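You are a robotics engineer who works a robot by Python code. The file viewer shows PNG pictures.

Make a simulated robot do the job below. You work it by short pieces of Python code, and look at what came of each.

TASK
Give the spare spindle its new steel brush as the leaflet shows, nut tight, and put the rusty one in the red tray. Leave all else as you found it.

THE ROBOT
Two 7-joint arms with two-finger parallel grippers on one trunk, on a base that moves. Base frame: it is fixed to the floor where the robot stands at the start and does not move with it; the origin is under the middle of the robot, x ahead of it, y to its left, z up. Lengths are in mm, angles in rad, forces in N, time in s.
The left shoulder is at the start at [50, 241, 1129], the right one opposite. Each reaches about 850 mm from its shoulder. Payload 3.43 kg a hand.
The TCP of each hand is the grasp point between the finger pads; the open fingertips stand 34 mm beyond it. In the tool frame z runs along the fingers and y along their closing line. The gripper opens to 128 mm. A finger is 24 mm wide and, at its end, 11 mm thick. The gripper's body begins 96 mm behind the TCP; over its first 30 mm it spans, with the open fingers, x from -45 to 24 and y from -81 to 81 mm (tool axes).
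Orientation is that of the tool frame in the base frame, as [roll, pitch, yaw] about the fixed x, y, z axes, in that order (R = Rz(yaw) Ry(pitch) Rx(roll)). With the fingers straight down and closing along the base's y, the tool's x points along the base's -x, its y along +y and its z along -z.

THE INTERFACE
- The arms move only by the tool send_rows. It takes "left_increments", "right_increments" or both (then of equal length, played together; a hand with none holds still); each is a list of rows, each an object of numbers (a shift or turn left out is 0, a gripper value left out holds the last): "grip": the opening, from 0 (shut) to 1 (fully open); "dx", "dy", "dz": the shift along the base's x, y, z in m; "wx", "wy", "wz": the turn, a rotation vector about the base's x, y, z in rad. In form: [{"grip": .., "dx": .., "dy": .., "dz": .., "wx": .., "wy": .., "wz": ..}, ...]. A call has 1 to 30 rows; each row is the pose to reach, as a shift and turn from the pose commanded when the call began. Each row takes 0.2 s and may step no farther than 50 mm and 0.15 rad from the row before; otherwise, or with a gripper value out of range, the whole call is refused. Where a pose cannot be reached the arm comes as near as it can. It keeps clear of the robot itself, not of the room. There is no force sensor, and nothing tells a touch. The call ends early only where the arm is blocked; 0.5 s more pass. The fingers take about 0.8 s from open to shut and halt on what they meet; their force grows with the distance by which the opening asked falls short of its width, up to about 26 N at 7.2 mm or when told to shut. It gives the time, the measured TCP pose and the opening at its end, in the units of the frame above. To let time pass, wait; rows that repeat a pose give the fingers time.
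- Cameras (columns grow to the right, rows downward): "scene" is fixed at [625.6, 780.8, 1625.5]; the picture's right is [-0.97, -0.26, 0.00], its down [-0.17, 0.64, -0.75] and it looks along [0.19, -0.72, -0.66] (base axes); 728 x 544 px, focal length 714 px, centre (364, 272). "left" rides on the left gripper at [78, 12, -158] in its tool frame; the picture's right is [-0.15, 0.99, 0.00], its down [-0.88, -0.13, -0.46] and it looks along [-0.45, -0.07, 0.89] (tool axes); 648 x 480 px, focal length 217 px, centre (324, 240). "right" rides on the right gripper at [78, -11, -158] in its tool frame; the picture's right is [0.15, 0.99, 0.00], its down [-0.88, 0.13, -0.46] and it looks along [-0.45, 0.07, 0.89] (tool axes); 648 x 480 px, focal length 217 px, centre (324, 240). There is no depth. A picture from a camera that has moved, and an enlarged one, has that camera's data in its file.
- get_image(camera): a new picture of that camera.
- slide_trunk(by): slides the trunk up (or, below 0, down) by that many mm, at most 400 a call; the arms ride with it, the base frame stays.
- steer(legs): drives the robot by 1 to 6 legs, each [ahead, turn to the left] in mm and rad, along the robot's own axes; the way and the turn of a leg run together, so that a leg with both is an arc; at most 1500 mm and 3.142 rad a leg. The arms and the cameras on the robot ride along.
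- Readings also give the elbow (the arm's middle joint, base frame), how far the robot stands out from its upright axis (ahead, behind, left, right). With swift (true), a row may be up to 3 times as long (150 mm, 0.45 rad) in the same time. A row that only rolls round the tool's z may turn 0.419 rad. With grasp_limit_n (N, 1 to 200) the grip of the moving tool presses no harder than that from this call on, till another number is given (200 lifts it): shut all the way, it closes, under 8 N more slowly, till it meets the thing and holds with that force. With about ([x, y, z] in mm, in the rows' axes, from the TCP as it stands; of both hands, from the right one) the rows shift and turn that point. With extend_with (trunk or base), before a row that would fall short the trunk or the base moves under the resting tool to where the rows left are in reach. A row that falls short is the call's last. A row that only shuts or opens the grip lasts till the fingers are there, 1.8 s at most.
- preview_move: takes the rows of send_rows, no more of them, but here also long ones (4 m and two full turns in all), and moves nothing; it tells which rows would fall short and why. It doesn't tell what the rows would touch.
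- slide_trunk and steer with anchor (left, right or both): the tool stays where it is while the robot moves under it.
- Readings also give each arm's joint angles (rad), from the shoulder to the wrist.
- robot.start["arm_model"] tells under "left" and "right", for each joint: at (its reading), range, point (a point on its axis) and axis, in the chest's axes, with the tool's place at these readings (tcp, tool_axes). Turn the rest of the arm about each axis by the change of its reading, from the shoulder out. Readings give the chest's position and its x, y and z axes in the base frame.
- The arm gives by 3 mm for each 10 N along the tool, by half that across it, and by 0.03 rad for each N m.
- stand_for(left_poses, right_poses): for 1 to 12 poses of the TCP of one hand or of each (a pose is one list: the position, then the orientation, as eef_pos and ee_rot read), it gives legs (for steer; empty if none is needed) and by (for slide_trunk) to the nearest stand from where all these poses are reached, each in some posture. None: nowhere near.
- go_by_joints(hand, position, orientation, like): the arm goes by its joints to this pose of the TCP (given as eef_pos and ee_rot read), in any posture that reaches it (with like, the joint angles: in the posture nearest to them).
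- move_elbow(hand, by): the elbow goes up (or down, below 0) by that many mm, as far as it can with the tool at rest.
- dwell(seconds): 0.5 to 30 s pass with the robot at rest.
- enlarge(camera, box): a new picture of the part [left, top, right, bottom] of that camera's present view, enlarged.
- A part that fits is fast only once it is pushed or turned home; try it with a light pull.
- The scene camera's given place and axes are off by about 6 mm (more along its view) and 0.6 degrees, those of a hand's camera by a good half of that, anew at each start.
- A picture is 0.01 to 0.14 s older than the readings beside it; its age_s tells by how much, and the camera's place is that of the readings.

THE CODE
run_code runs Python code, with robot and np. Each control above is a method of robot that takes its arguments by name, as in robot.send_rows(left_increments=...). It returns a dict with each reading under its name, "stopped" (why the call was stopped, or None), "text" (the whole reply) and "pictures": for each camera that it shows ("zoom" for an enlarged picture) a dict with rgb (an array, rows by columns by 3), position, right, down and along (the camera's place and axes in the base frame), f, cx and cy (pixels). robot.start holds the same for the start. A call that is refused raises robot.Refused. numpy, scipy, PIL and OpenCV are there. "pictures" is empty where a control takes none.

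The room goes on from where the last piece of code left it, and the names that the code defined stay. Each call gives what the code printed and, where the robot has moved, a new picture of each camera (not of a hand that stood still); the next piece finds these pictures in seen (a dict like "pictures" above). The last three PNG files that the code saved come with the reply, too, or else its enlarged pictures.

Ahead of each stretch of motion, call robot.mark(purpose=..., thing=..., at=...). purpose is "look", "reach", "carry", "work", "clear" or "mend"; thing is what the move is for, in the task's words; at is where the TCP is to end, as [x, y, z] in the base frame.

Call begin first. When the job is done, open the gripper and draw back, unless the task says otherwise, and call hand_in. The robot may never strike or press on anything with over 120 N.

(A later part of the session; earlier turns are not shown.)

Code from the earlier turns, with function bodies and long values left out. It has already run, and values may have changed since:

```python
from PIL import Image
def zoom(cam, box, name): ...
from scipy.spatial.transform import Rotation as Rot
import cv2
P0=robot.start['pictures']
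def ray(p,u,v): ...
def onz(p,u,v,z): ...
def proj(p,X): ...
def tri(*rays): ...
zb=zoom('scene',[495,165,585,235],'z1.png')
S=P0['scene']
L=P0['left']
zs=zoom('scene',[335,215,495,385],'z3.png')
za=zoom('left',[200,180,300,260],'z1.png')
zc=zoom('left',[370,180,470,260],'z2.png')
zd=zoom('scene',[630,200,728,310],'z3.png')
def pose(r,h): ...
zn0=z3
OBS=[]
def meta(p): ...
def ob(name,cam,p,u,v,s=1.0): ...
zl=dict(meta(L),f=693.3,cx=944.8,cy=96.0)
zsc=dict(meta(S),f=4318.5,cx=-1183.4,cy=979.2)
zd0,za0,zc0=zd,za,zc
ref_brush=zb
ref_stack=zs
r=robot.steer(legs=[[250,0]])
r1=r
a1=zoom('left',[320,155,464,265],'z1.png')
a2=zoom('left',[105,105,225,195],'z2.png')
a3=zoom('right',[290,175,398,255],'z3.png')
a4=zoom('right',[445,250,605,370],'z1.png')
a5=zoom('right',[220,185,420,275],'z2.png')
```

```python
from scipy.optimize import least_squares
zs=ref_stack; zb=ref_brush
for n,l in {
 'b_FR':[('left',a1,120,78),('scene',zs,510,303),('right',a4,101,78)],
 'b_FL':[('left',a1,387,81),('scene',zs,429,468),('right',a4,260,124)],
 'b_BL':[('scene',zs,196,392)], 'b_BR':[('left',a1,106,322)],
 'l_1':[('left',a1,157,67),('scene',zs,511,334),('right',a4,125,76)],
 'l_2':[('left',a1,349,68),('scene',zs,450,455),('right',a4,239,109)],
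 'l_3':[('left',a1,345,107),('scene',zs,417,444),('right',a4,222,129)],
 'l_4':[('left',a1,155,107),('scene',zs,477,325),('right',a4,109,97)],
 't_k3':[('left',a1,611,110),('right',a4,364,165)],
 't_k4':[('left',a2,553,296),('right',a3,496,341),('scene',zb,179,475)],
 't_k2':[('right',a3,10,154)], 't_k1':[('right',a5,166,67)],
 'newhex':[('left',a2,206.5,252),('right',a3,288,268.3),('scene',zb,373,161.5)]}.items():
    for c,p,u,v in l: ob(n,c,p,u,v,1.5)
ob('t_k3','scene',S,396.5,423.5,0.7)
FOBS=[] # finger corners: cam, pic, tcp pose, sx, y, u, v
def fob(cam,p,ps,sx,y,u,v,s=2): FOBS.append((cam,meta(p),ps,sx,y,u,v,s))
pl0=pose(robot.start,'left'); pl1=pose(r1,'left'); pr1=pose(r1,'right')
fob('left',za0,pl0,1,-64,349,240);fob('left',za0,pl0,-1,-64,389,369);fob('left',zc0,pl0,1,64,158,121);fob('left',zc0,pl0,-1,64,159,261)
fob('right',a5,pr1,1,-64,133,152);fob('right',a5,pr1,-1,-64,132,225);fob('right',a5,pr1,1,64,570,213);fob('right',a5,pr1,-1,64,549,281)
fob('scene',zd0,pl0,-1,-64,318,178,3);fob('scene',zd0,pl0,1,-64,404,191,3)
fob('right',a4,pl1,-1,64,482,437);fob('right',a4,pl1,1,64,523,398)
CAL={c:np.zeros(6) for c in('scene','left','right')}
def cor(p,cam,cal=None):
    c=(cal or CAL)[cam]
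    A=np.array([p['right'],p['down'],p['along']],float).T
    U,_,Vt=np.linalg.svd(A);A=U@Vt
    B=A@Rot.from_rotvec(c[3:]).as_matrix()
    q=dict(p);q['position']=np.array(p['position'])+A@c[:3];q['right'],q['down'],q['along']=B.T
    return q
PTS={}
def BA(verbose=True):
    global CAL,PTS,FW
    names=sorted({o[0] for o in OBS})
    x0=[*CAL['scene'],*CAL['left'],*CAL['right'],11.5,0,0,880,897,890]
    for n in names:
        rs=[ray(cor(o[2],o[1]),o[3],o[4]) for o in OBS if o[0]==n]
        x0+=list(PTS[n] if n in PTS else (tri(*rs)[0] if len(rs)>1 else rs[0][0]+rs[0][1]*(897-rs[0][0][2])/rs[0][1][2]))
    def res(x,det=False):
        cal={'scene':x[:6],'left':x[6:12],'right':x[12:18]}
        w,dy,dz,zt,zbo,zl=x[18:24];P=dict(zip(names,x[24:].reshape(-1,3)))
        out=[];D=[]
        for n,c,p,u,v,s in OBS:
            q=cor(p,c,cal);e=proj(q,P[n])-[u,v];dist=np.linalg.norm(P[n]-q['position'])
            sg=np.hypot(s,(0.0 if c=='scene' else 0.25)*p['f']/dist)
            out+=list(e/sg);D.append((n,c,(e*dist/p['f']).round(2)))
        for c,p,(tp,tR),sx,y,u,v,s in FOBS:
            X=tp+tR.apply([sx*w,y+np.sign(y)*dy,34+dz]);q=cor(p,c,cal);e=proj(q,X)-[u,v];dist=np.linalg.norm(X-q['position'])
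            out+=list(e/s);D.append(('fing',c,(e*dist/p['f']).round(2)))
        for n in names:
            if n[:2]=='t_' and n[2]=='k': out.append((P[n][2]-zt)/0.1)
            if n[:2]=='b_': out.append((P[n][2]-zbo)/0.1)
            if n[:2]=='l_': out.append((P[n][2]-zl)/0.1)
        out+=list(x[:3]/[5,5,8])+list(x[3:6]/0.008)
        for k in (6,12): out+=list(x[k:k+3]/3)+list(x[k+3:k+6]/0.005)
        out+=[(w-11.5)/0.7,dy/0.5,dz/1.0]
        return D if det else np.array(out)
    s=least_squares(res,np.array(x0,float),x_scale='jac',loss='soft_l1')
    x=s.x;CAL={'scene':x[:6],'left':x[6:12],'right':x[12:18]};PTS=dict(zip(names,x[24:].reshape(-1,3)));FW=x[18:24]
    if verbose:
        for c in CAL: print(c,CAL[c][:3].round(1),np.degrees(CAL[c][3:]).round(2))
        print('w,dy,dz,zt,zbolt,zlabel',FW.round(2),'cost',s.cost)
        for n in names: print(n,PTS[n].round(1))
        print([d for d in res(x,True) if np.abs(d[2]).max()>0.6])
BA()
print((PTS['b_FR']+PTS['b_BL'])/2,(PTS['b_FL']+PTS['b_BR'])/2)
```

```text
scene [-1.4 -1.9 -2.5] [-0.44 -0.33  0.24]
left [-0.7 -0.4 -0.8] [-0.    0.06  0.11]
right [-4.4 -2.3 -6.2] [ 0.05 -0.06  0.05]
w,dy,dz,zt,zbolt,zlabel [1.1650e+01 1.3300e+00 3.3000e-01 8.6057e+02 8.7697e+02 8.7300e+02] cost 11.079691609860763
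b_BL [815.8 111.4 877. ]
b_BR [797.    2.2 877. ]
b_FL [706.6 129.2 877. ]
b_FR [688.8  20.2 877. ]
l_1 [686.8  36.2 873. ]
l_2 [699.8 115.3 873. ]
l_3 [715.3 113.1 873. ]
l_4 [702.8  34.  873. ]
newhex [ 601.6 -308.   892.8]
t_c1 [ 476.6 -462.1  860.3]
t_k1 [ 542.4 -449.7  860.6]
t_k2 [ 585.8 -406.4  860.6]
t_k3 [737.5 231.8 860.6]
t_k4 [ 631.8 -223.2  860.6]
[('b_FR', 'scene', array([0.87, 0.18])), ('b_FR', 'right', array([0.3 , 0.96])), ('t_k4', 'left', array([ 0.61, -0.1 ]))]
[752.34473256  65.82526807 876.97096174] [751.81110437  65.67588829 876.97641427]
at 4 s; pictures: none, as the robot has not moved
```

```python
AX=np.array([752.1,65.75]);ZT=860.6
def circ(c,r,z,n=72):
    t=np.linspace(0,2*np.pi,n+1);return np.c_[c[0]+r*np.cos(t),c[1]+r*np.sin(t),np.full(n+1,z)]
def hexp(c,af,z,a):
    t=a+np.arange(7)*np.pi/3;r=af/np.sqrt(3);return np.c_[c[0]+r*np.cos(t),c[1]+r*np.sin(t),np.full(7,z)]
def overlay(p,cam,curves,name,gain=1.0):
    q=cor(p,cam);im=np.clip(255*(p['rgb']/255.)**(1/gain),0,255).astype(np.uint8).copy()
    for i,c in enumerate(curves):
        uv=proj(q,c);cv2.polylines(im,[np.round(uv*16).astype(np.int32)],False,[(255,0,0),(0,255,0),(0,200,255),(255,255,0),(255,0,255)][i%5],1,cv2.LINE_AA,4)
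    Image.fromarray(im).save(name)
q=cor(zn0,'scene')
tips=[(400,46),(524,160),(393,256),(196,207),(213,72)]
for z in (1035,1040,1045):
    T=np.array([onz(q,u,v,z) for u,v in tips]);c=T.mean(0)
    print(z,c.round(1),np.linalg.norm(T-c,axis=1).round(1),np.degrees(np.arctan2(*(T-c)[:,1::-1].T)).round(1))
qa=cor(a1,'left')
for z in (1035,1040,1045):
    T=np.array([onz(qa,u,v,z) for u,v in [(270,385),(322,458)]]);print(z,(T[:,:2]-AX).round(1),np.linalg.norm(T[:,:2]-AX,axis=1).round(1))
overlay(zn0,'scene',[circ(AX,25,1041),circ(AX,19,1012),circ(AX,19,996),circ(AX,31,996)],'z1.png',1.6)
overlay(zs,'scene',[circ(AX,31,996),circ(AX,31,948),circ(AX,30,873),circ(AX,50,942)],'z2.png',1.6)
NB=PTS['newhex']
overlay(zb,'scene',[circ(NB,19,NB[2]),circ(NB,19,NB[2]-18),circ(NB,31,NB[2]-18),hexp(NB,17,NB[2],-0.25),circ(NB,50,ZT+6)],'z3.png',1.3)
for p,c,l in [(zb,'scene',[(332,143),(374,135),(415,152),(414,179),(373,188),(331,171)]),(a2,'left',[(173,224),(206,216),(239,246),(239,280),(207,288),(175,257)]),(a3,'right',[(273,240),(308,243),(321,271),(302,297),(268,294),(257,265)])]:
    T=np.array([onz(cor(p,c),u,v,NB[2]) for u,v in l]);m=T.mean(0);print(c,m.round(1),np.linalg.norm(T-m,axis=1).round(1),(np.degrees(np.arctan2(*(T-m)[:,1::-1].T))%60).round(1))
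```

```text
1035 [ 753.2   59.3 1035. ] [25.4 25.9 25.2 25.9 25.5] [ -96.7 -171.9  117.6   46.4  -28.6]
1040 [ 752.1   65.4 1040. ] [25.2 25.7 25.  25.7 25.3] [ -96.7 -171.9  117.6   46.4  -28.6]
1045 [ 751.    71.5 1045. ] [25.  25.5 24.8 25.5 25.1] [ -96.7 -171.9  117.6   46.4  -28.6]
1035 [[  0.1 -22.4]
 [ 27.8  -7.7]] [22.4 28.9]
1040 [[ -2.7 -23.5]
 [ 24.4  -9. ]] [23.6 26. ]
1045 [[ -5.6 -24.5]
 [ 21.  -10.4]] [25.1 23.4]
scene [ 601.3 -308.   892.8] [10.9 10.6 10.8 10.7 10.7 10.9] [33.  33.7 34.3 33.7 34.5 35.1]
left [ 601.9 -308.1  892.8] [10.8 10.9 10.8 10.8 11.2 10.4] [33.4 31.4 30.6 32.2 31.1 29.1]
right [ 601.8 -307.9  892.8] [11.4 11.  11.  11.4 11.3 10.5] [35.8 33.2 33.4 33.8 32.7 31.2]
at 4 s; pictures: z1.png, z2.png, z3.png
```

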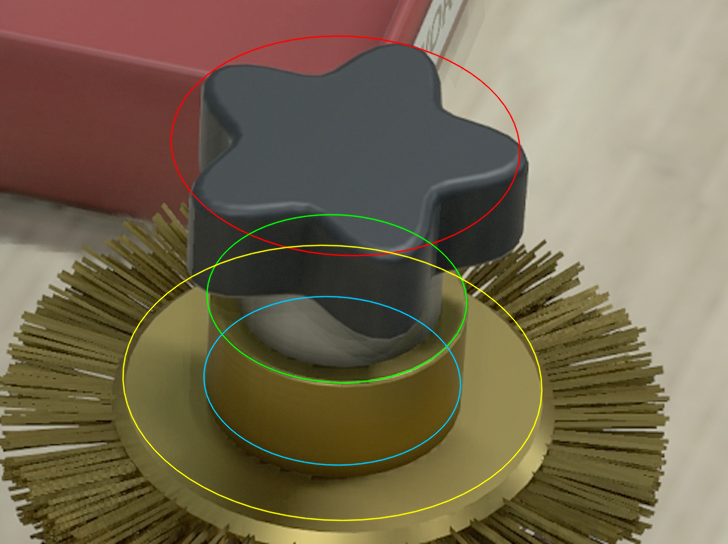

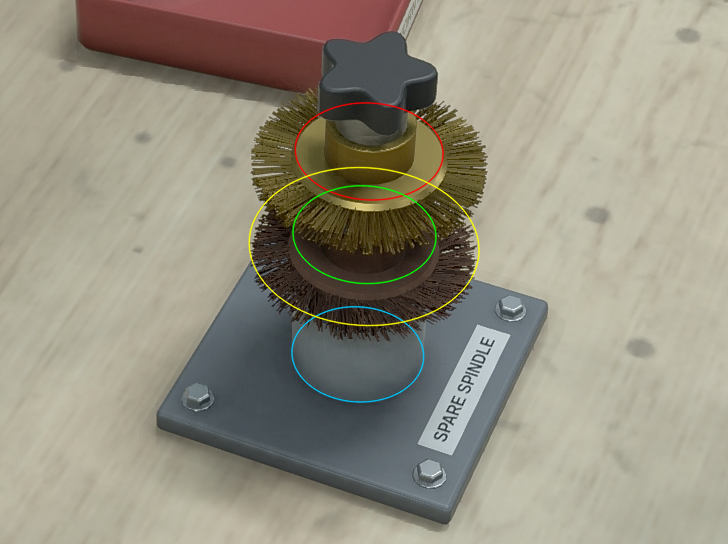

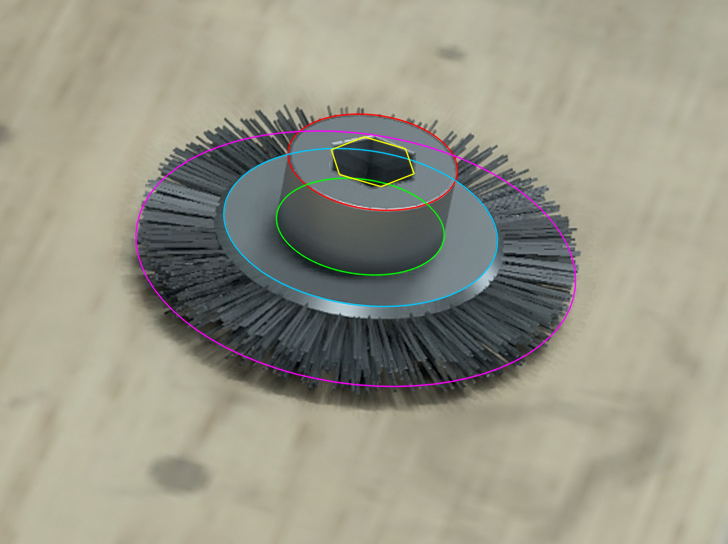

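```python
def Rdown(yaw): return Rot.from_euler('xyz',[np.pi,0,yaw])
CMD={}
for h in('left','right'):
    p,R=pose(r1,h);CMD[h]=dict(p=p,yaw=R.as_euler('xyz')[2]%(2*np.pi),R=R,g=1.0)
LAST=r1
def mkrows(h,states):
    c=CMD[h];rows=[]
    for p,yaw,g in states:
        d=(np.array(p)-c['p'])/1000;w=(Rdown(yaw)*c['R'].inv()).as_rotvec()
        row=dict(dx=d[0],dy=d[1],dz=d[2],wx=w[0],wy=w[1],wz=w[2])
        if g is not None: row['grip']=g
        rows.append({k:float(v) for k,v in row.items()})
    return rows
def show(r,hs=('left','right')):
    for h in hs: print(h,r[h+'_eef_pos'],r[h+'_ee_rot'],'yaw %.2f'%(np.degrees(r[h+'_ee_rot'][2])%360),'open',r[h+'_opening'],'q',r[h+'_joint angles'],'elb',r[h+'_elbow'],'| cmd',CMD[h]['p'].round(1),'%.2f'%(np.degrees(CMD[h]['yaw'])%360))
    print('t',r['time_s'],'stopped',r['stopped'])
def play(left=None,right=None,**kw):
    global LAST
    st={h:list(s) for h,s in(('left',left),('right',right)) if s}
    n=max(len(s) for s in st.values())
    for s in st.values(): s+= [s[-1]]*(n-len(s))
    k=int(np.ceil(n/30));m=int(np.ceil(n/k))
    for i in range(0,n,m):
        r=robot.send_rows(**{h+'_increments':mkrows(h,s[i:i+m]) for h,s in st.items()},**kw);LAST=r
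        for h,s in st.items():
            p,yaw,g=s[i:i+m][-1];CMD[h].update(p=np.array(p,float),yaw=yaw,R=Rdown(yaw))
            if g is not None: CMD[h]['g']=g
        if r['stopped']: print('STOPPED',r['text']);break
    show(r,st.keys());return r
def seg(p0,y0,p1,y1,n,g0=None,g1=None,ease=True):
    out=[]
    for i in range(1,n+1):
        t=i/n;s=(0.5*t+0.5*(3*t*t-2*t**3)) if ease else t
        out.append((np.array(p0)+(np.array(p1)-np.array(p0))*s,y0+(y1-y0)*s,None if g1 is None else g0+(g1-g0)*s))
    return out
c=CMD['left']
st=seg(c['p'],c['yaw'],[752,66,1105],np.radians(-8.6-36),34)
pv=robot.preview_move(left_increments=mkrows('left',st[3::4]+st[-1:]));print(pv['text'])
try: print(robot.preview_move(left_increments=[dict(wz=-0.4,dz=0.0003,dx=0.0007),dict(wz=-0.8,dz=0.0006,dx=0.001)])['text'])
except Exception as e: print(e)
```

```text
left hand would fall short: row 7, 8 (row 7: joint 3, 7 at its end (1 is at the shoulder); short by 1.0 mm and 0.506 rad; another posture of the arm reaches the last pose; with extend_with the robot looks for a place from which the rows are in reach)
every row is in reach
at 4 s; pictures: scene
```

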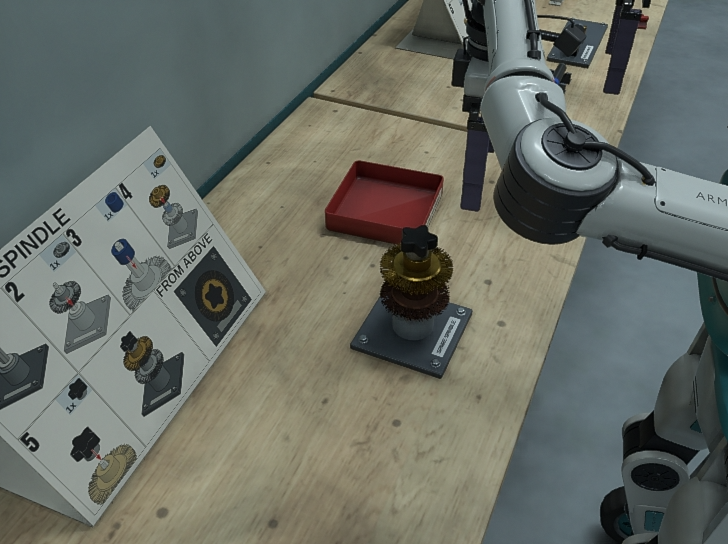

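```python
def mkrows(h,states):
    c=CMD[h];rows=[]
    for p,yaw,g in states:
        d=(np.array(p)-c['p'])/1000
        row=dict(dx=d[0],dy=d[1],dz=d[2],wz=yaw-c['yaw'])
        if g is not None: row['grip']=g
        rows.append({k:float(v) for k,v in row.items()})
    return rows
def prev(h,st): 
    t=robot.preview_move(**{h+'_increments':mkrows(h,st)})['text'];print(t)
D=np.radians
c=CMD['left']
for y0 in (-44.6,-80.6):
    prev('left',[([752,66,1105],D(y0),None),([752,66,1048],D(y0),None)]+[([752,66,1048],D(y0+a),None) for a in (100,200,288,324,340)])
```

```text
every row is in reach
left hand would fall short: row 1, 2, 3 (row 1: joint 7 at its end (1 is at the shoulder); short by 10.0 mm and 0.419 rad; another posture of the arm reaches the last pose; with extend_with the robot looks for a place from which the rows are in reach)
at 4 s; pictures: scene
```

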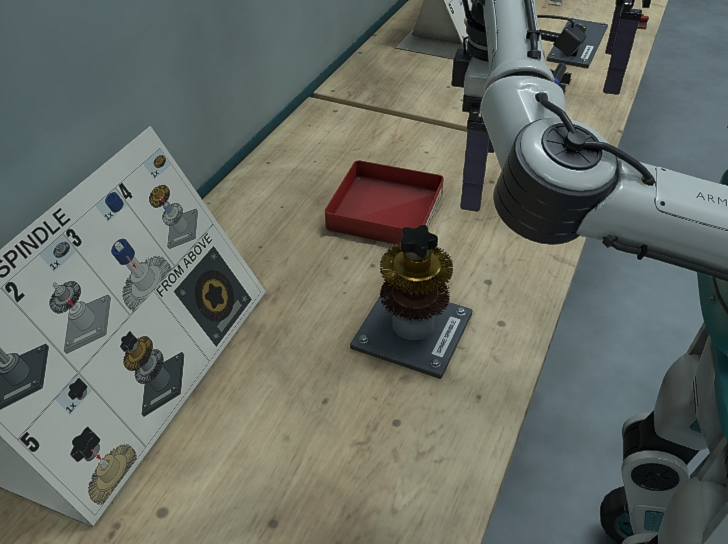

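```python
c=CMD['left']
robot.mark(purpose='reach',thing='nut',at=[752,66,1048])
A=seg(c['p'],0,[752,66,1095],0,28,1.0,0.6)
B=seg(c['p'],c['yaw'],c['p'],D(-44.6),28,ease=False)
r=play(left=[(a[0],b[1],a[2]) for a,b in zip(A,B)])
r2=r
n1=zoom('left',[250,150,410,270],'z1.png')
n2=zoom('scene',[360,170,480,290],'z2.png')
```

```text
left [751.3, 66.9, 1094.0] [-3.141, -0.001, -0.778] yaw 315.42 open 76.9 q [1.642, 0.316, -1.36, 1.401, 1.599, -1.812, -2.82] elb [602.7, 314.5, 1259.2] | cmd [ 752.   66. 1095.] 315.40
t 10.3 stopped None
at 10 s; pictures: scene, left, z1.png, z2.png
```

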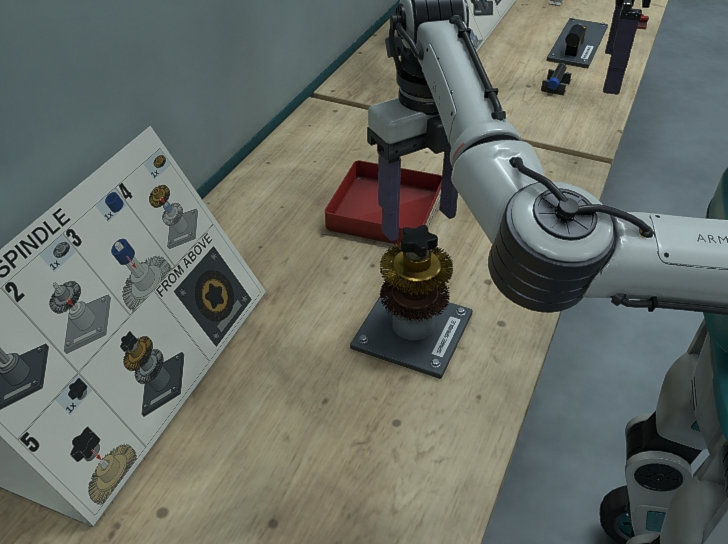

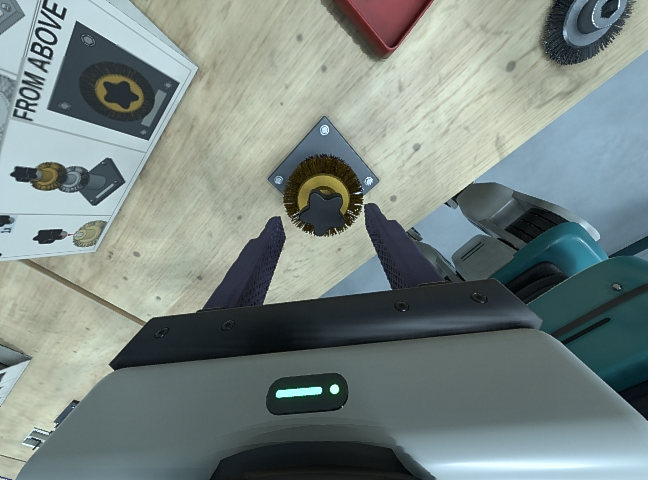

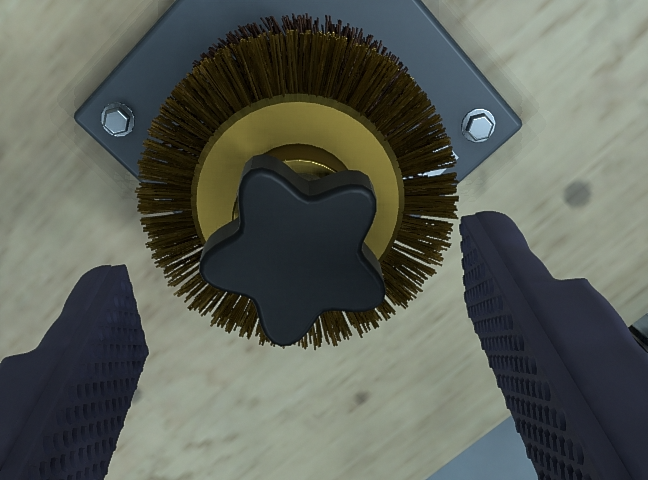

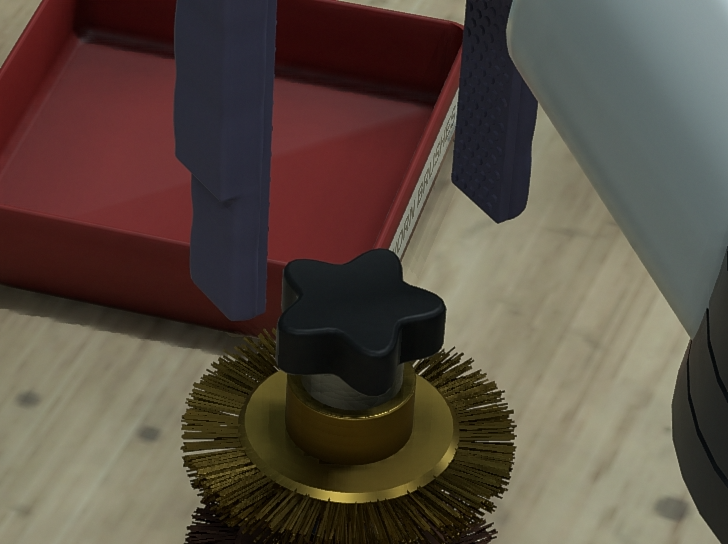

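```python
n3=zoom('left',[270,105,378,185],'z3.png')
n4=zoom('left',[500,0,648,110],'z2.png')
ob('b_BL','left',n1,116,119,1.5);ob('b_FR','left',n1,478,125,1.5)
pl2=pose(r2,'left');hw=76.9/2
fob('left',n1,pl2,1,-hw,126,265);fob('left',n1,pl2,-1,-hw,148,349);fob('left',n1,pl2,1,hw,461,217);fob('left',n1,pl2,-1,hw,464,304)
fob('scene',n2,pl2,1,hw,452,178,3);fob('scene',n2,pl2,-1,hw,497,222,3)
BA()
def star(c,z,a,rc=18.5,rl=7.5):
    return [circ([c[0]+rc*np.cos(a+k*2*np.pi/5),c[1]+rc*np.sin(a+k*2*np.pi/5)],rl,z) for k in range(5)]
AX=((PTS['b_FR']+PTS['b_BL'])/4+(PTS['b_FL']+PTS['b_BR'])/4)[:2];print(AX)
overlay(n1,'left',star(AX,1039,D(-98.6))+[circ(AX,19,1012),circ(AX,31,994)],'z1.png',1.6)
```

```text
scene [-1.4 -0.6 -5. ] [-0.43 -0.39  0.21]
left [-0.6 -0.3 -0.8] [-0.04  0.15  0.13]
right [-4.6 -2.6 -5.5] [-0.02 -0.02  0.03]
w,dy,dz,zt,zbolt,zlabel [1.1620e+01 1.0800e+00 3.1000e-01 8.5965e+02 8.7583e+02 8.7200e+02] cost 40.92778083891849
b_BL [816.7 112.6 875.8]
b_BR [798.2   3.  875.8]
b_FL [707.3 130.4 875.8]
b_FR [690.1  21.1 875.8]
l_1 [687.5  37.1 872. ]
l_2 [700.5 116.4 872. ]
l_3 [716.  114.2 872. ]
l_4 [703.5  34.9 872. ]
newhex [ 602.3 -307.8  891.9]
t_c1 [ 477.4 -461.5  859.7]
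t_k1 [ 543.3 -449.6  859.6]
t_k2 [ 586.7 -406.3  859.7]
t_k3 [738.2 233.3 859.7]
t_k4 [ 632.5 -222.7  859.7]
[('b_FR', 'left', array([0.02, 0.87])), ('b_FR', 'right', array([-0.02,  1.31])), ('l_1', 'scene', array([-0.64,  0.01])), ('l_4', 'left', array([ 0.04, -0.61])), ('t_k4', 'left', array([ 0.64, -0.07])), ('b_FR', 'left', array([1.09, 0.54])), ('fing', 'left', array([-0.76, -0.11])), ('fing', 'left', array([-0.84, -0.21])), ('fing', 'scene', array([ 0.72, -0.86])), ('fing', 'scene', array([ 0.35, -0.89])), ('fing', 'left', array([2.07, 0.79])), ('fing', 'left', array([2.09, 1.46])), ('fing', 'left', array([1.81, 0.91])), ('fing', 'left', array([2.54, 1.92])), ('fing', 'scene', array([0.42, 1.22])), ('fing', 'scene', array([0.82, 0.68]))]
[753.05434988  66.76497076]
at 10 s; pictures: z3.png, z2.png, z1.png
```

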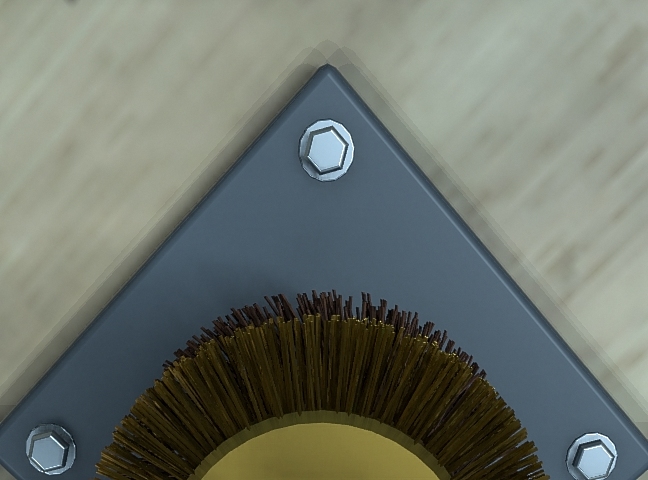

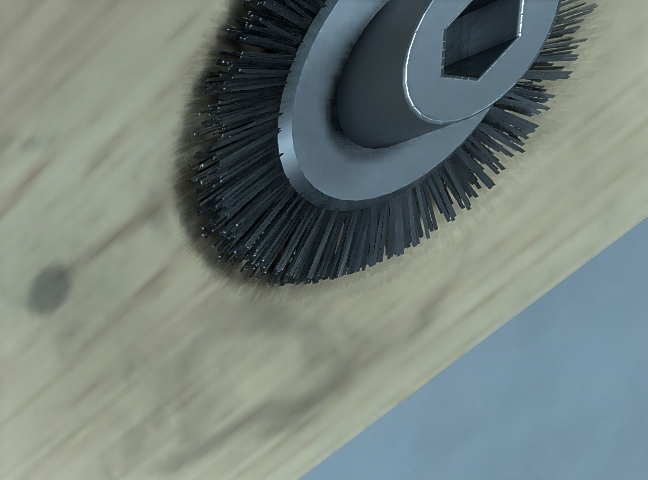

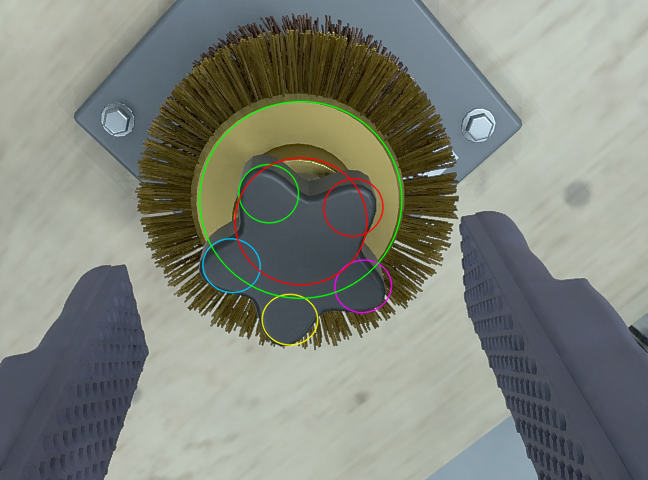

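```python
rr=robot.get_image(camera='left');print(rr['text']);print(rr.keys())
def camT(p): return np.array(p['position']),np.array([p['right'],p['down'],p['along']]).T
for p,ps in ((P0['left'],pl0),(a1,pl1),(n1,pl2),(n3,pl2),(seen['left'],pl2),(rr['pictures']['left'],pl2)):
    c,A=camT(p);print(c,ps[1].inv().apply(c-ps[0]).round(2),(ps[1].inv().as_matrix()@A).T.round(4).tolist(),p['age_s'])
for p,ps in ((P0['right'],pose(robot.start,'right')),(a5,pr1)):
    c,A=camT(p);print(c,ps[1].inv().apply(c-ps[0]).round(2),(ps[1].inv().as_matrix()@A).T.round(4).tolist())
```

```text
taken
dict_keys(['stopped', 'text', 'taken', 'pictures'])
[ 362.7   -4.3 1179. ] [  77.38   12.32 -157.99] [[-0.1451, 0.9895, 0.0004], [-0.8807, -0.129, -0.4558], [-0.4509, -0.0664, 0.8901]] 0.106
[ 614.5   -7.1 1278.3] [  76.43   11.19 -156.89] [[-0.1474, 0.9891, 0.0002], [-0.8807, -0.1311, -0.455], [-0.45, -0.0673, 0.8905]] 0.08
[ 800.4    4.4 1252. ] [  79.      9.97 -157.93] [[-0.1458, 0.9893, -0.0004], [-0.8803, -0.1299, -0.4562], [-0.4514, -0.0662, 0.8899]] 0.084
[ 800.4    4.4 1252. ] [  79.      9.97 -157.93] [[-0.1458, 0.9893, -0.0004], [-0.8803, -0.1299, -0.4562], [-0.4514, -0.0662, 0.8899]] 0.084
[ 800.4    4.4 1252. ] [  79.      9.97 -157.93] [[-0.1458, 0.9893, -0.0004], [-0.8803, -0.1299, -0.4562], [-0.4514, -0.0662, 0.8899]] 0.084
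[ 800.4    4.4 1252. ] [  79.      9.97 -157.93] [[-0.1458, 0.9893, -0.0004], [-0.8803, -0.1299, -0.4562], [-0.4514, -0.0662, 0.8899]] 0.084
[ 201.6 -352.5 1193.8] [  75.8   -10.54 -159.21] [[0.1467, 0.9891, 0.0013], [-0.8805, 0.1311, -0.4556], [-0.4508, 0.0658, 0.8902]]
[ 450.1 -353.2 1293. ] [  77.04  -10.74 -158.21] [[0.1469, 0.9892, 0.0004], [-0.8803, 0.131, -0.456], [-0.4512, 0.0667, 0.8899]]
at 10 s; pictures: none, as the robot has not moved
```

```python
def orth(A):
    U,_,Vt=np.linalg.svd(A);return U@Vt
MNT={'left':(np.array([77.6,11.5,-158.]),orth(np.array([[-0.146,0.9893,0.0],[-0.8806,-0.130,-0.4557],[-0.4508,-0.0666,0.8902]]).T)),
     'right':(np.array([77.6,-11.2,-158.]),orth(np.array([[0.146,0.9893,0.0],[-0.8806,0.130,-0.4557],[-0.4508,0.0666,0.8902]]).T))}
ST={}  # stations: key -> dict(hand, p_read, R_read, campos, camA, d(6))
def skey(cam,p): return (cam,)+tuple(np.round(p['position'],1))+tuple(np.round(p['along'],4))
def station(h,r,pic):
    k=skey(h,pic);p,R=pose(r,h);c,A=camT(pic)
    Rc=Rot.from_matrix(orth(A)@MNT[h][1].T);pc=c-Rc.apply(MNT[h][0])
    Rm=Rot.from_rotvec((Rc*R.inv()).as_rotvec()/2)*R
    ST[k]=dict(h=h,p=(p+pc)/2,R=Rm,d=np.zeros(6),read=p,fromcam=pc);return k
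def stpose(k,d=None):
    s=ST[k];d=s['d'] if d is None else d
    return s['p']+d[:3],Rot.from_rotvec(d[3:])*s['R']
kL0=station('left',robot.start,P0['left']);kL1=station('left',r1,a1);kR1=station('right',r1,a5);kL2=station('left',r2,n1)
def cor(p,cam,cal=None,ds=None):
    c=(cal or CAL)[cam]
    if cam=='scene': pos,A=camT(p);A=orth(A)
    else:
        k=skey(cam,p);tp,tR=stpose(k,None if ds is None else ds[k]);pos=tp+tR.apply(MNT[cam][0]);A=tR.as_matrix()@MNT[cam][1]
    B=A@Rot.from_rotvec(c[3:]).as_matrix()
    q=dict(p);q['position']=pos+A@c[:3];q['right'],q['down'],q['along']=B.T
    return q
kmap={id(pl0):kL0,id(pl1):kL1,id(pr1):kR1,id(pl2):kL2}
FOBS=[(c,p,kmap[id(ps)],sx,y,u,v,s) for c,p,ps,sx,y,u,v,s in FOBS]
ob('b_BR','left',n3,327,147,1.5);ob('t_k4','left',n4,49,288,2)
def BA(verbose=True,thr=0.4):
    global CAL,PTS,FW
    names=sorted({o[0] for o in OBS});ks=[k for k in ST if any(o[1]!='scene' and skey(o[1],o[2])==k for o in OBS) or any(f[2]==k for f in FOBS)]
    x0=[*CAL['scene'],*CAL['left'],*CAL['right'],*FW]
    for k in ks: x0+=list(ST[k]['d'])
    for n in names:
        rs=[ray(cor(o[2],o[1]),o[3],o[4]) for o in OBS if o[0]==n]
        x0+=list(PTS[n] if n in PTS else tri(*rs)[0])
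    m=24+6*len(ks)
    def res(x,det=False):
        cal={'scene':x[:6],'left':x[6:12],'right':x[12:18]};ds=dict(zip(ks,x[24:m].reshape(-1,6)))
        w,dy,dz,zt,zbo,zl=x[18:24];P=dict(zip(names,x[m:].reshape(-1,3)))
        out=[];Dd=[];cache={}
        def Q(p,c):
            kk=(skey(c,p),p['f'],p['cx'],p['cy'])
            if kk not in cache: cache[kk]=cor(p,c,cal,ds)
            return cache[kk]
        for n,c,p,u,v,s in OBS:
            q=Q(p,c);e=proj(q,P[n])-[u,v];dist=np.linalg.norm(P[n]-q['position'])
            out+=list(e/s);Dd.append((n,c,(e*dist/p['f']).round(2)))
        for c,p,k,sx,y,u,v,s in FOBS:
            tp,tR=stpose(k,ds[k]);X=tp+tR.apply([sx*w,y+np.sign(y)*dy,34+dz]);q=Q(p,c);e=proj(q,X)-[u,v];dist=np.linalg.norm(X-q['position'])
            out+=list(e/s);Dd.append(('fing',c,(e*dist/p['f']).round(2)))
        for n in names:
            if n[:3]=='t_k': out.append((P[n][2]-zt)/0.1)
            if n[:2]=='b_': out.append((P[n][2]-zbo)/0.1)
            if n[:2]=='l_': out.append((P[n][2]-zl)/0.1)
        for k in ks: out+=list(ds[k][:3]/0.6)+list(ds[k][3:]/0.0007)
        out+=list(x[:3]/[5,5,8])+list(x[3:6]/0.008)
        for k in (6,12): out+=list(x[k:k+3]/3)+list(x[k+3:k+6]/0.005)
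        out+=[(w-11.5)/0.7,dy/0.7,dz/1.0]
        return Dd if det else np.array(out)
    s=least_squares(res,np.array(x0,float),x_scale='jac',loss='soft_l1',max_nfev=25)
    x=s.x;CAL={'scene':x[:6],'left':x[6:12],'right':x[12:18]};PTS=dict(zip(names,x[m:].reshape(-1,3)));FW=x[18:24]
    for k,d in zip(ks,x[24:m].reshape(-1,6)): ST[k]['d']=d
    if verbose:
        for c in CAL: print(c,CAL[c][:3].round(1),np.degrees(CAL[c][3:]).round(2))
        print('w,dy,dz,zt,zbolt,zlabel',FW.round(2),'cost',s.cost)
        for k in ks: print(k[0],'read',ST[k]['read'],'cam',ST[k]['fromcam'].round(1),'fit',stpose(k)[0].round(1))
        print({n:PTS[n].round(1).tolist() for n in names})
        print([d for d in res(x,True) if np.abs(d[2]).max()>thr])
BA()
AX=((PTS['b_FR']+PTS['b_BL'])/4+(PTS['b_FL']+PTS['b_BR'])/4)[:2];print(AX)
overlay(n1,'left',star(AX,1039,D(-98.6))+[circ(AX,19,1012),circ(AX,31,994)],'z1.png',1.6)
overlay(zn0,'scene',star(AX,1039,D(-98.6))+[circ(AX,19,1012),circ(AX,31,994)],'z2.png',1.6)
```

```text
scene [-3.2 -1.2 -2.3] [-0.5  -0.28  0.08]
left [ 0.2 -0.5  0.7] [-0.05  0.03  0.11]
right [-4.4 -1.5 -4.1] [0.08 0.05 0.01]
w,dy,dz,zt,zbolt,zlabel [1.1490e+01 7.8000e-01 1.4000e-01 8.5953e+02 8.7560e+02 8.7182e+02] cost 13.466310907229598
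left read [ 440.1  -16.4 1021. ] cam [ 440.3  -15.6 1021. ] fit [ 440.9  -15.9 1020.9]
left read [ 690.9  -18.4 1121.4] cam [ 691.9  -18.8 1120.2] fit [ 691.1  -18.4 1120.6]
right read [ 527.2 -342.8 1134.8] cam [ 527.8 -342.3 1135. ] fit [ 527.4 -342.7 1135.1]
left read [ 751.3   66.9 1094. ] cam [ 753.2   67.  1094. ] fit [ 752.1   66.8 1094.1]
{'b_BL': [815.6, 112.6, 875.6], 'b_BR': [797.8, 3.7, 875.6], 'b_FL': [707.0, 130.3, 875.6], 'b_FR': [689.7, 21.3, 875.6], 'l_1': [687.3, 37.3, 871.8], 'l_2': [700.2, 116.3, 871.8], 'l_3': [715.7, 114.2, 871.8], 'l_4': [703.3, 35.1, 871.8], 'newhex': [602.3, -307.4, 891.6], 't_c1': [477.6, -460.2, 860.1], 't_k1': [543.4, -449.0, 859.5], 't_k2': [586.7, -405.7, 859.5], 't_k3': [737.8, 232.9, 859.5], 't_k4': [632.4, -222.4, 859.5]}
[('t_c1', 'scene', array([0.02, 0.6 ])), ('t_k2', 'scene', array([0.01, 0.41])), ('b_FR', 'left', array([-0.07,  0.75])), ('b_FR', 'right', array([0.33, 1.17])), ('b_FL', 'scene', array([0.14, 0.61])), ('b_BL', 'scene', array([0.51, 0.  ])), ('b_BR', 'left', array([0.41, 0.04])), ('l_1', 'scene', array([-0.65,  0.1 ])), ('l_3', 'right', array([ 0.51, -0.26])), ('l_4', 'left', array([-0.08, -0.49])), ('l_4', 'scene', array([-0.46, -0.25])), ('b_BL', 'left', array([-0.43, -0.11])), ('b_FR', 'left', array([0.54, 0.16])), ('fing', 'scene', array([ 0.69, -0.25])), ('fing', 'left', array([-0.02,  0.57])), ('fing', 'left', array([0.61, 1.  ])), ('fing', 'scene', array([-0.18,  0.41]))]
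[752.5099784   66.99130474]
at 10 s; pictures: z1.png, z2.png
```

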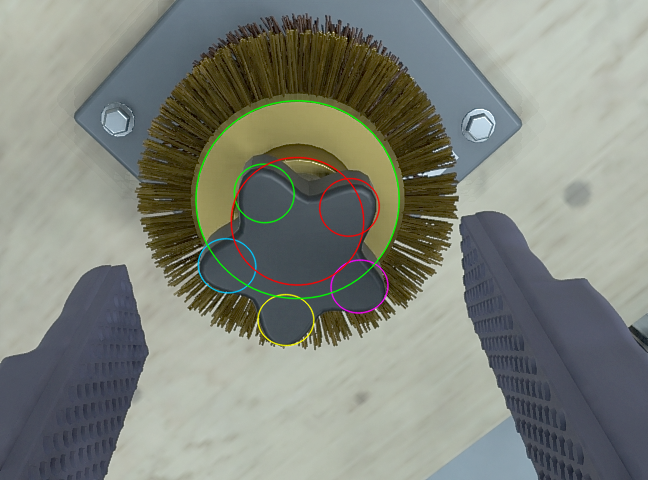

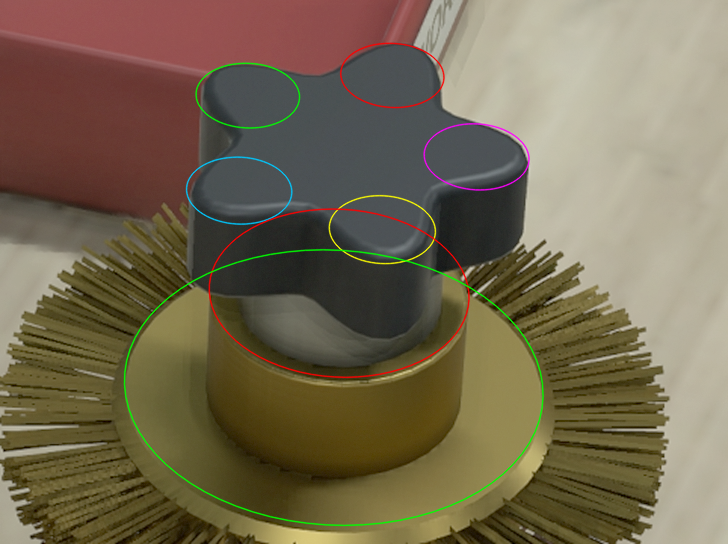

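```python
AXL=np.array([752.4,66.2])   # spindle axis in the left hand's commanded coordinates
def nutp(yaw,z,off=1.9):
    # single lobe on the tool's -y side
    return np.array([AXL[0]+off*np.cos(yaw+np.pi/2),AXL[1]+off*np.sin(yaw+np.pi/2),z])
c=CMD['left'];Y0=D(-44.6);ZN=1049.
st=seg(c['p'],Y0,nutp(Y0,ZN),Y0,5,0.6,0.48)
r=play(left=st+[(nutp(Y0,ZN),Y0,0.0)])
r3=r
g1=zoom('left',[250,160,410,280],'z1.png')
g2=zoom('scene',[360,200,480,290],'z2.png')
```

```text
left [754.3, 67.2, 1047.3] [3.138, 0.0, -0.78] yaw 315.31 open 47.8 q [1.56, 0.33, -1.393, 1.424, 1.538, -1.742, -2.827] elb [602.7, 319.0, 1231.5] | cmd [ 753.7   67.6 1049. ] 315.40
t 12.8 stopped None
at 13 s; pictures: scene, left, z1.png, z2.png
```

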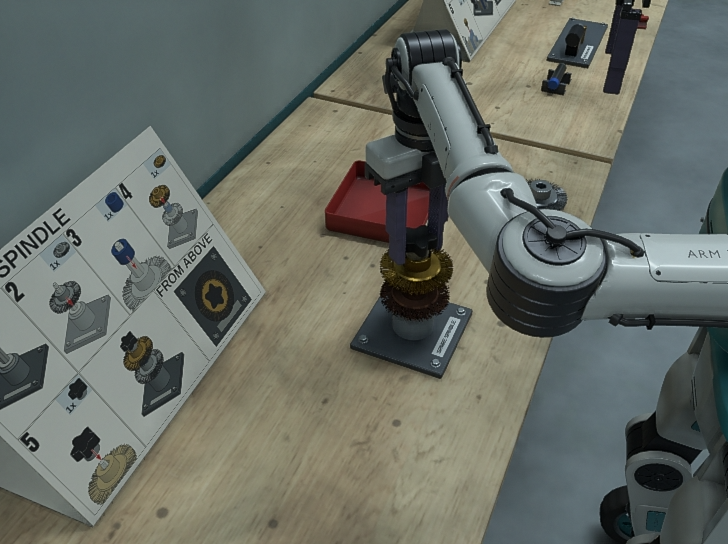

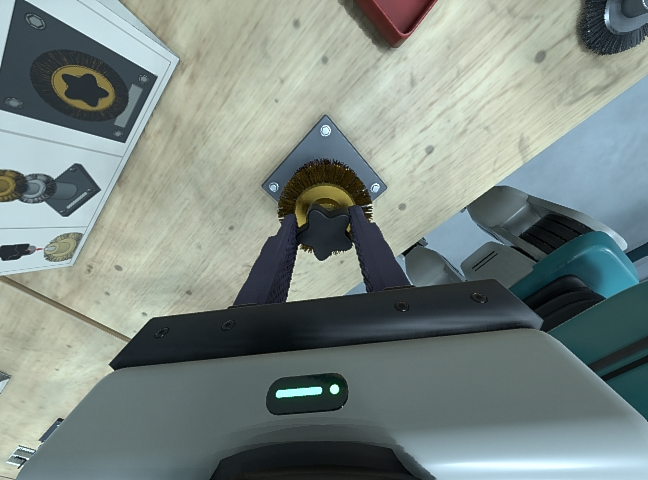

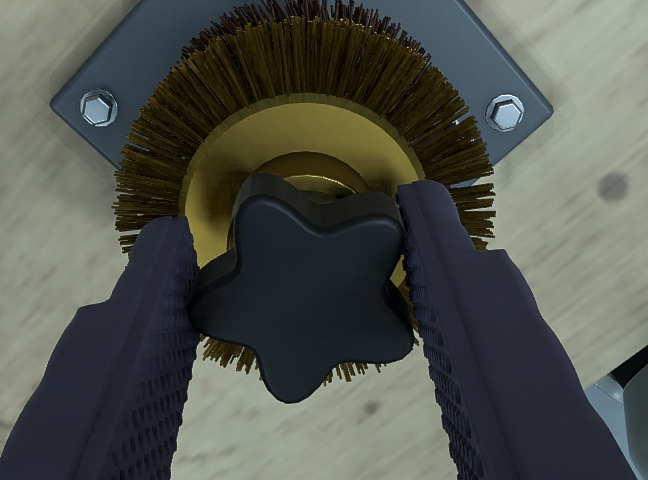

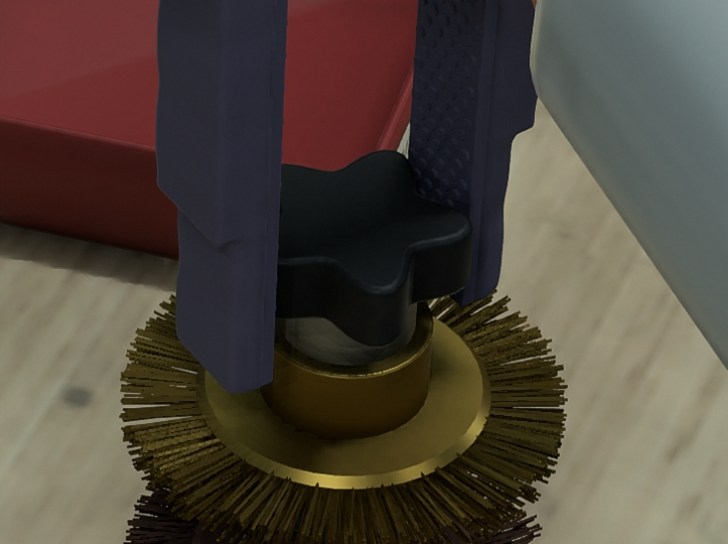

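```python
def turn(y0,y1,z0,z1,step=0.145,g=0.0):
    n=int(np.ceil(abs(y1-y0)/step))
    return [(nutp(y0+(y1-y0)*i/n,z0+(z1-z0)*i/n),y0+(y1-y0)*i/n,g) for i in range(1,n+1)]
robot.mark(purpose='work',thing='nut',at=[752,66,1050])
r=play(left=turn(Y0,Y0+D(72),ZN,ZN+0.4))
g1b=zoom('left',[250,160,410,280],'z1.png')
g2b=zoom('scene',[360,200,480,290],'z2.png')
```

```text
left [752.8, 69.4, 1047.5] [3.138, 0.001, 0.481] yaw 27.56 open 47.8 q [1.567, 0.34, -1.4, 1.442, 1.546, -1.737, -1.559] elb [600.2, 324.7, 1234.6] | cmd [ 751.5   67.9 1049.4] 27.40
t 15.0 stopped None
at 15 s; pictures: scene, left, z1.png, z2.png
```

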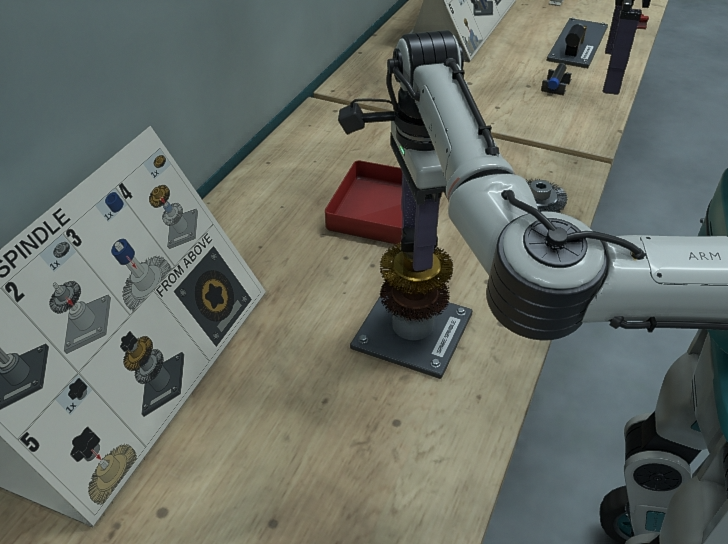

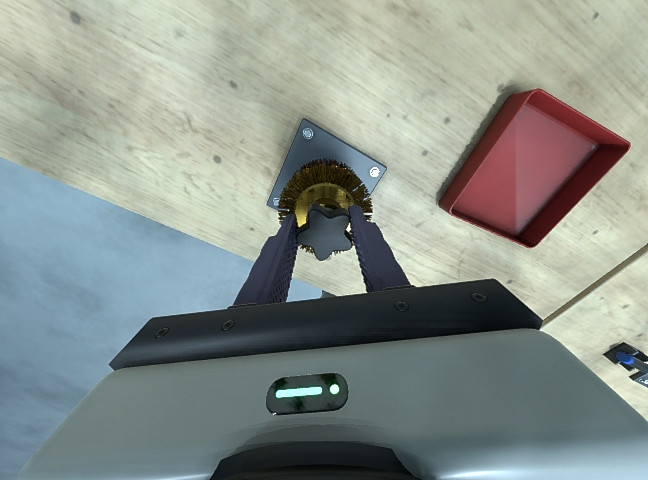

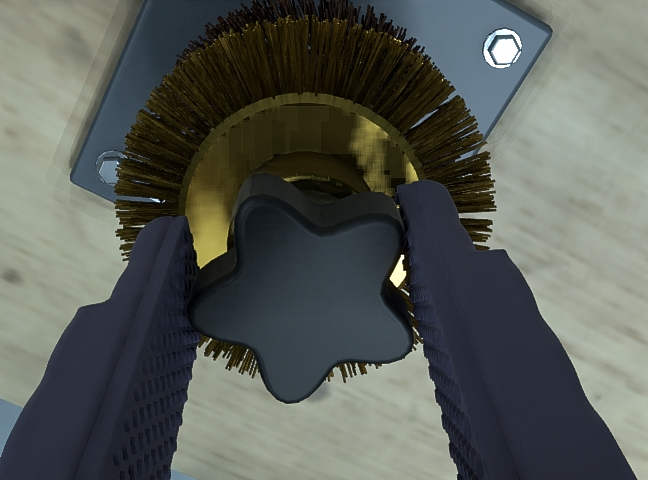

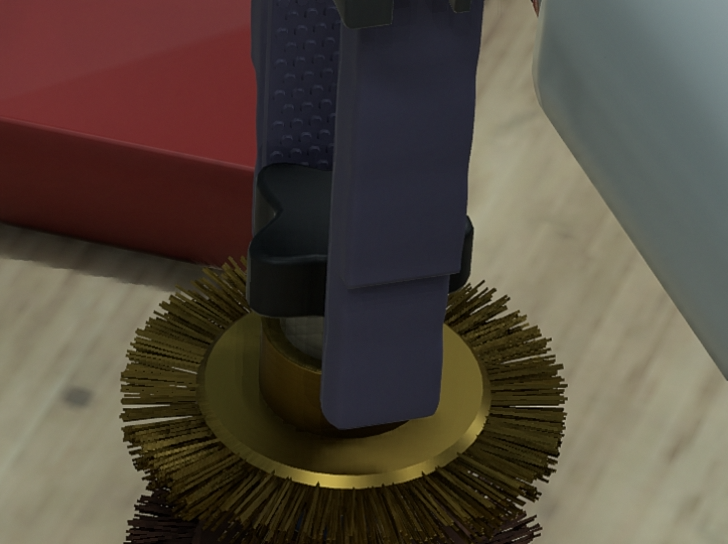

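```python
def resample(src,dst):
    s=dst['f']/src['f'];M=np.array([[s,0,(dst['cx']-0.5)-s*(src['cx']-0.5)],[0,s,(dst['cy']-0.5)-s*(src['cy']-0.5)]])
    return cv2.warpAffine(src['rgb'],M,(dst['rgb'].shape[1],dst['rgb'].shape[0]),flags=cv2.INTER_AREA)
def gam(a,g=1.8): return np.clip(255*(a/255.)**(1/g),0,255).astype(np.uint8)
def nutshot(): return robot.enlarge(camera='scene',box=[390,220,450,280])['pictures']['zoom']
def shift(a,b,box,m=40):
    x0,y0,x1,y1=box;ga=cv2.cvtColor(gam(a),cv2.COLOR_RGB2GRAY).astype(np.float32);gb=cv2.cvtColor(gam(b),cv2.COLOR_RGB2GRAY).astype(np.float32)
    X0,Y0_=max(x0-m,0),max(y0-m,0)
    R=cv2.matchTemplate(gb[Y0_:y1+m,X0:x1+m],ga[y0:y1,x0:x1],cv2.TM_CCOEFF_NORMED);_,v,_,l=cv2.minMaxLoc(R)
    return l[0]+X0-x0,l[1]+Y0_-y0,round(v,3)
zn1=nutshot()
print(shift(zn0['rgb'],zn1['rgb'],(180,170,290,300)), 'px/mm',proj(cor(zn0,'scene'),[752,67,1031])-proj(cor(zn0,'scene'),[752,67,1030]))
Image.fromarray(np.hstack([gam(zn0['rgb'][:420,150:560]),gam(zn1['rgb'][:420,150:560])])).save('z1.png')
```

```text
(0, -1, 0.682) px/mm [ 0.32201264 -5.3363738 ]
at 15 s; pictures: z1.png
```

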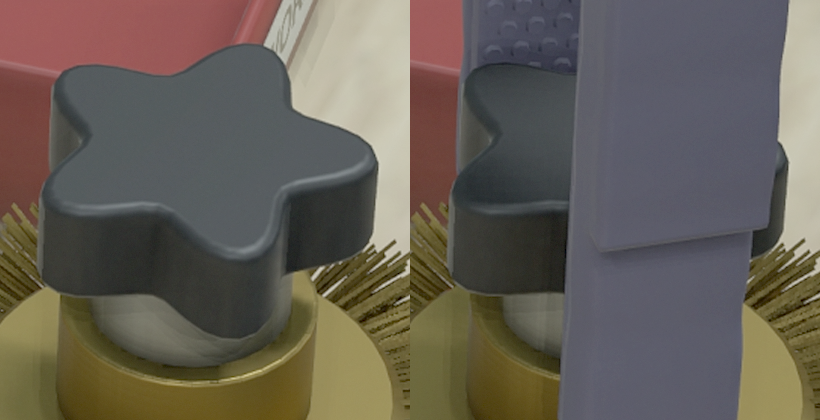

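```python
Y1=Y0+D(324)
st=turn(Y0+D(72),Y1,ZN+0.4,ZN+1.8,step=0.28)
try: r=play(left=st);SW={}
except robot.Refused as e:
    print(e);SW=dict(swift=True);r=play(left=st+st[-1:],**SW)
zn2=nutshot()
Image.fromarray(np.hstack([gam(zn0['rgb'][:420,150:560]),gam(zn2['rgb'][:420,150:560])])).save('z2.png')
g1c=zoom('left',[250,160,410,280],'z1.png')
```

```text
left [754.6, 65.9, 1049.7] [3.14, 0.003, -1.407] yaw 279.38 open 47.8 q [1.557, 0.325, -1.382, 1.424, 1.532, -1.752, 2.833] elb [598.3, 318.5, 1234.1] | cmd [ 754.3   66.5 1050.8] 279.40
t 18.6 stopped None
at 19 s; pictures: scene, left, z2.png, z1.png
```

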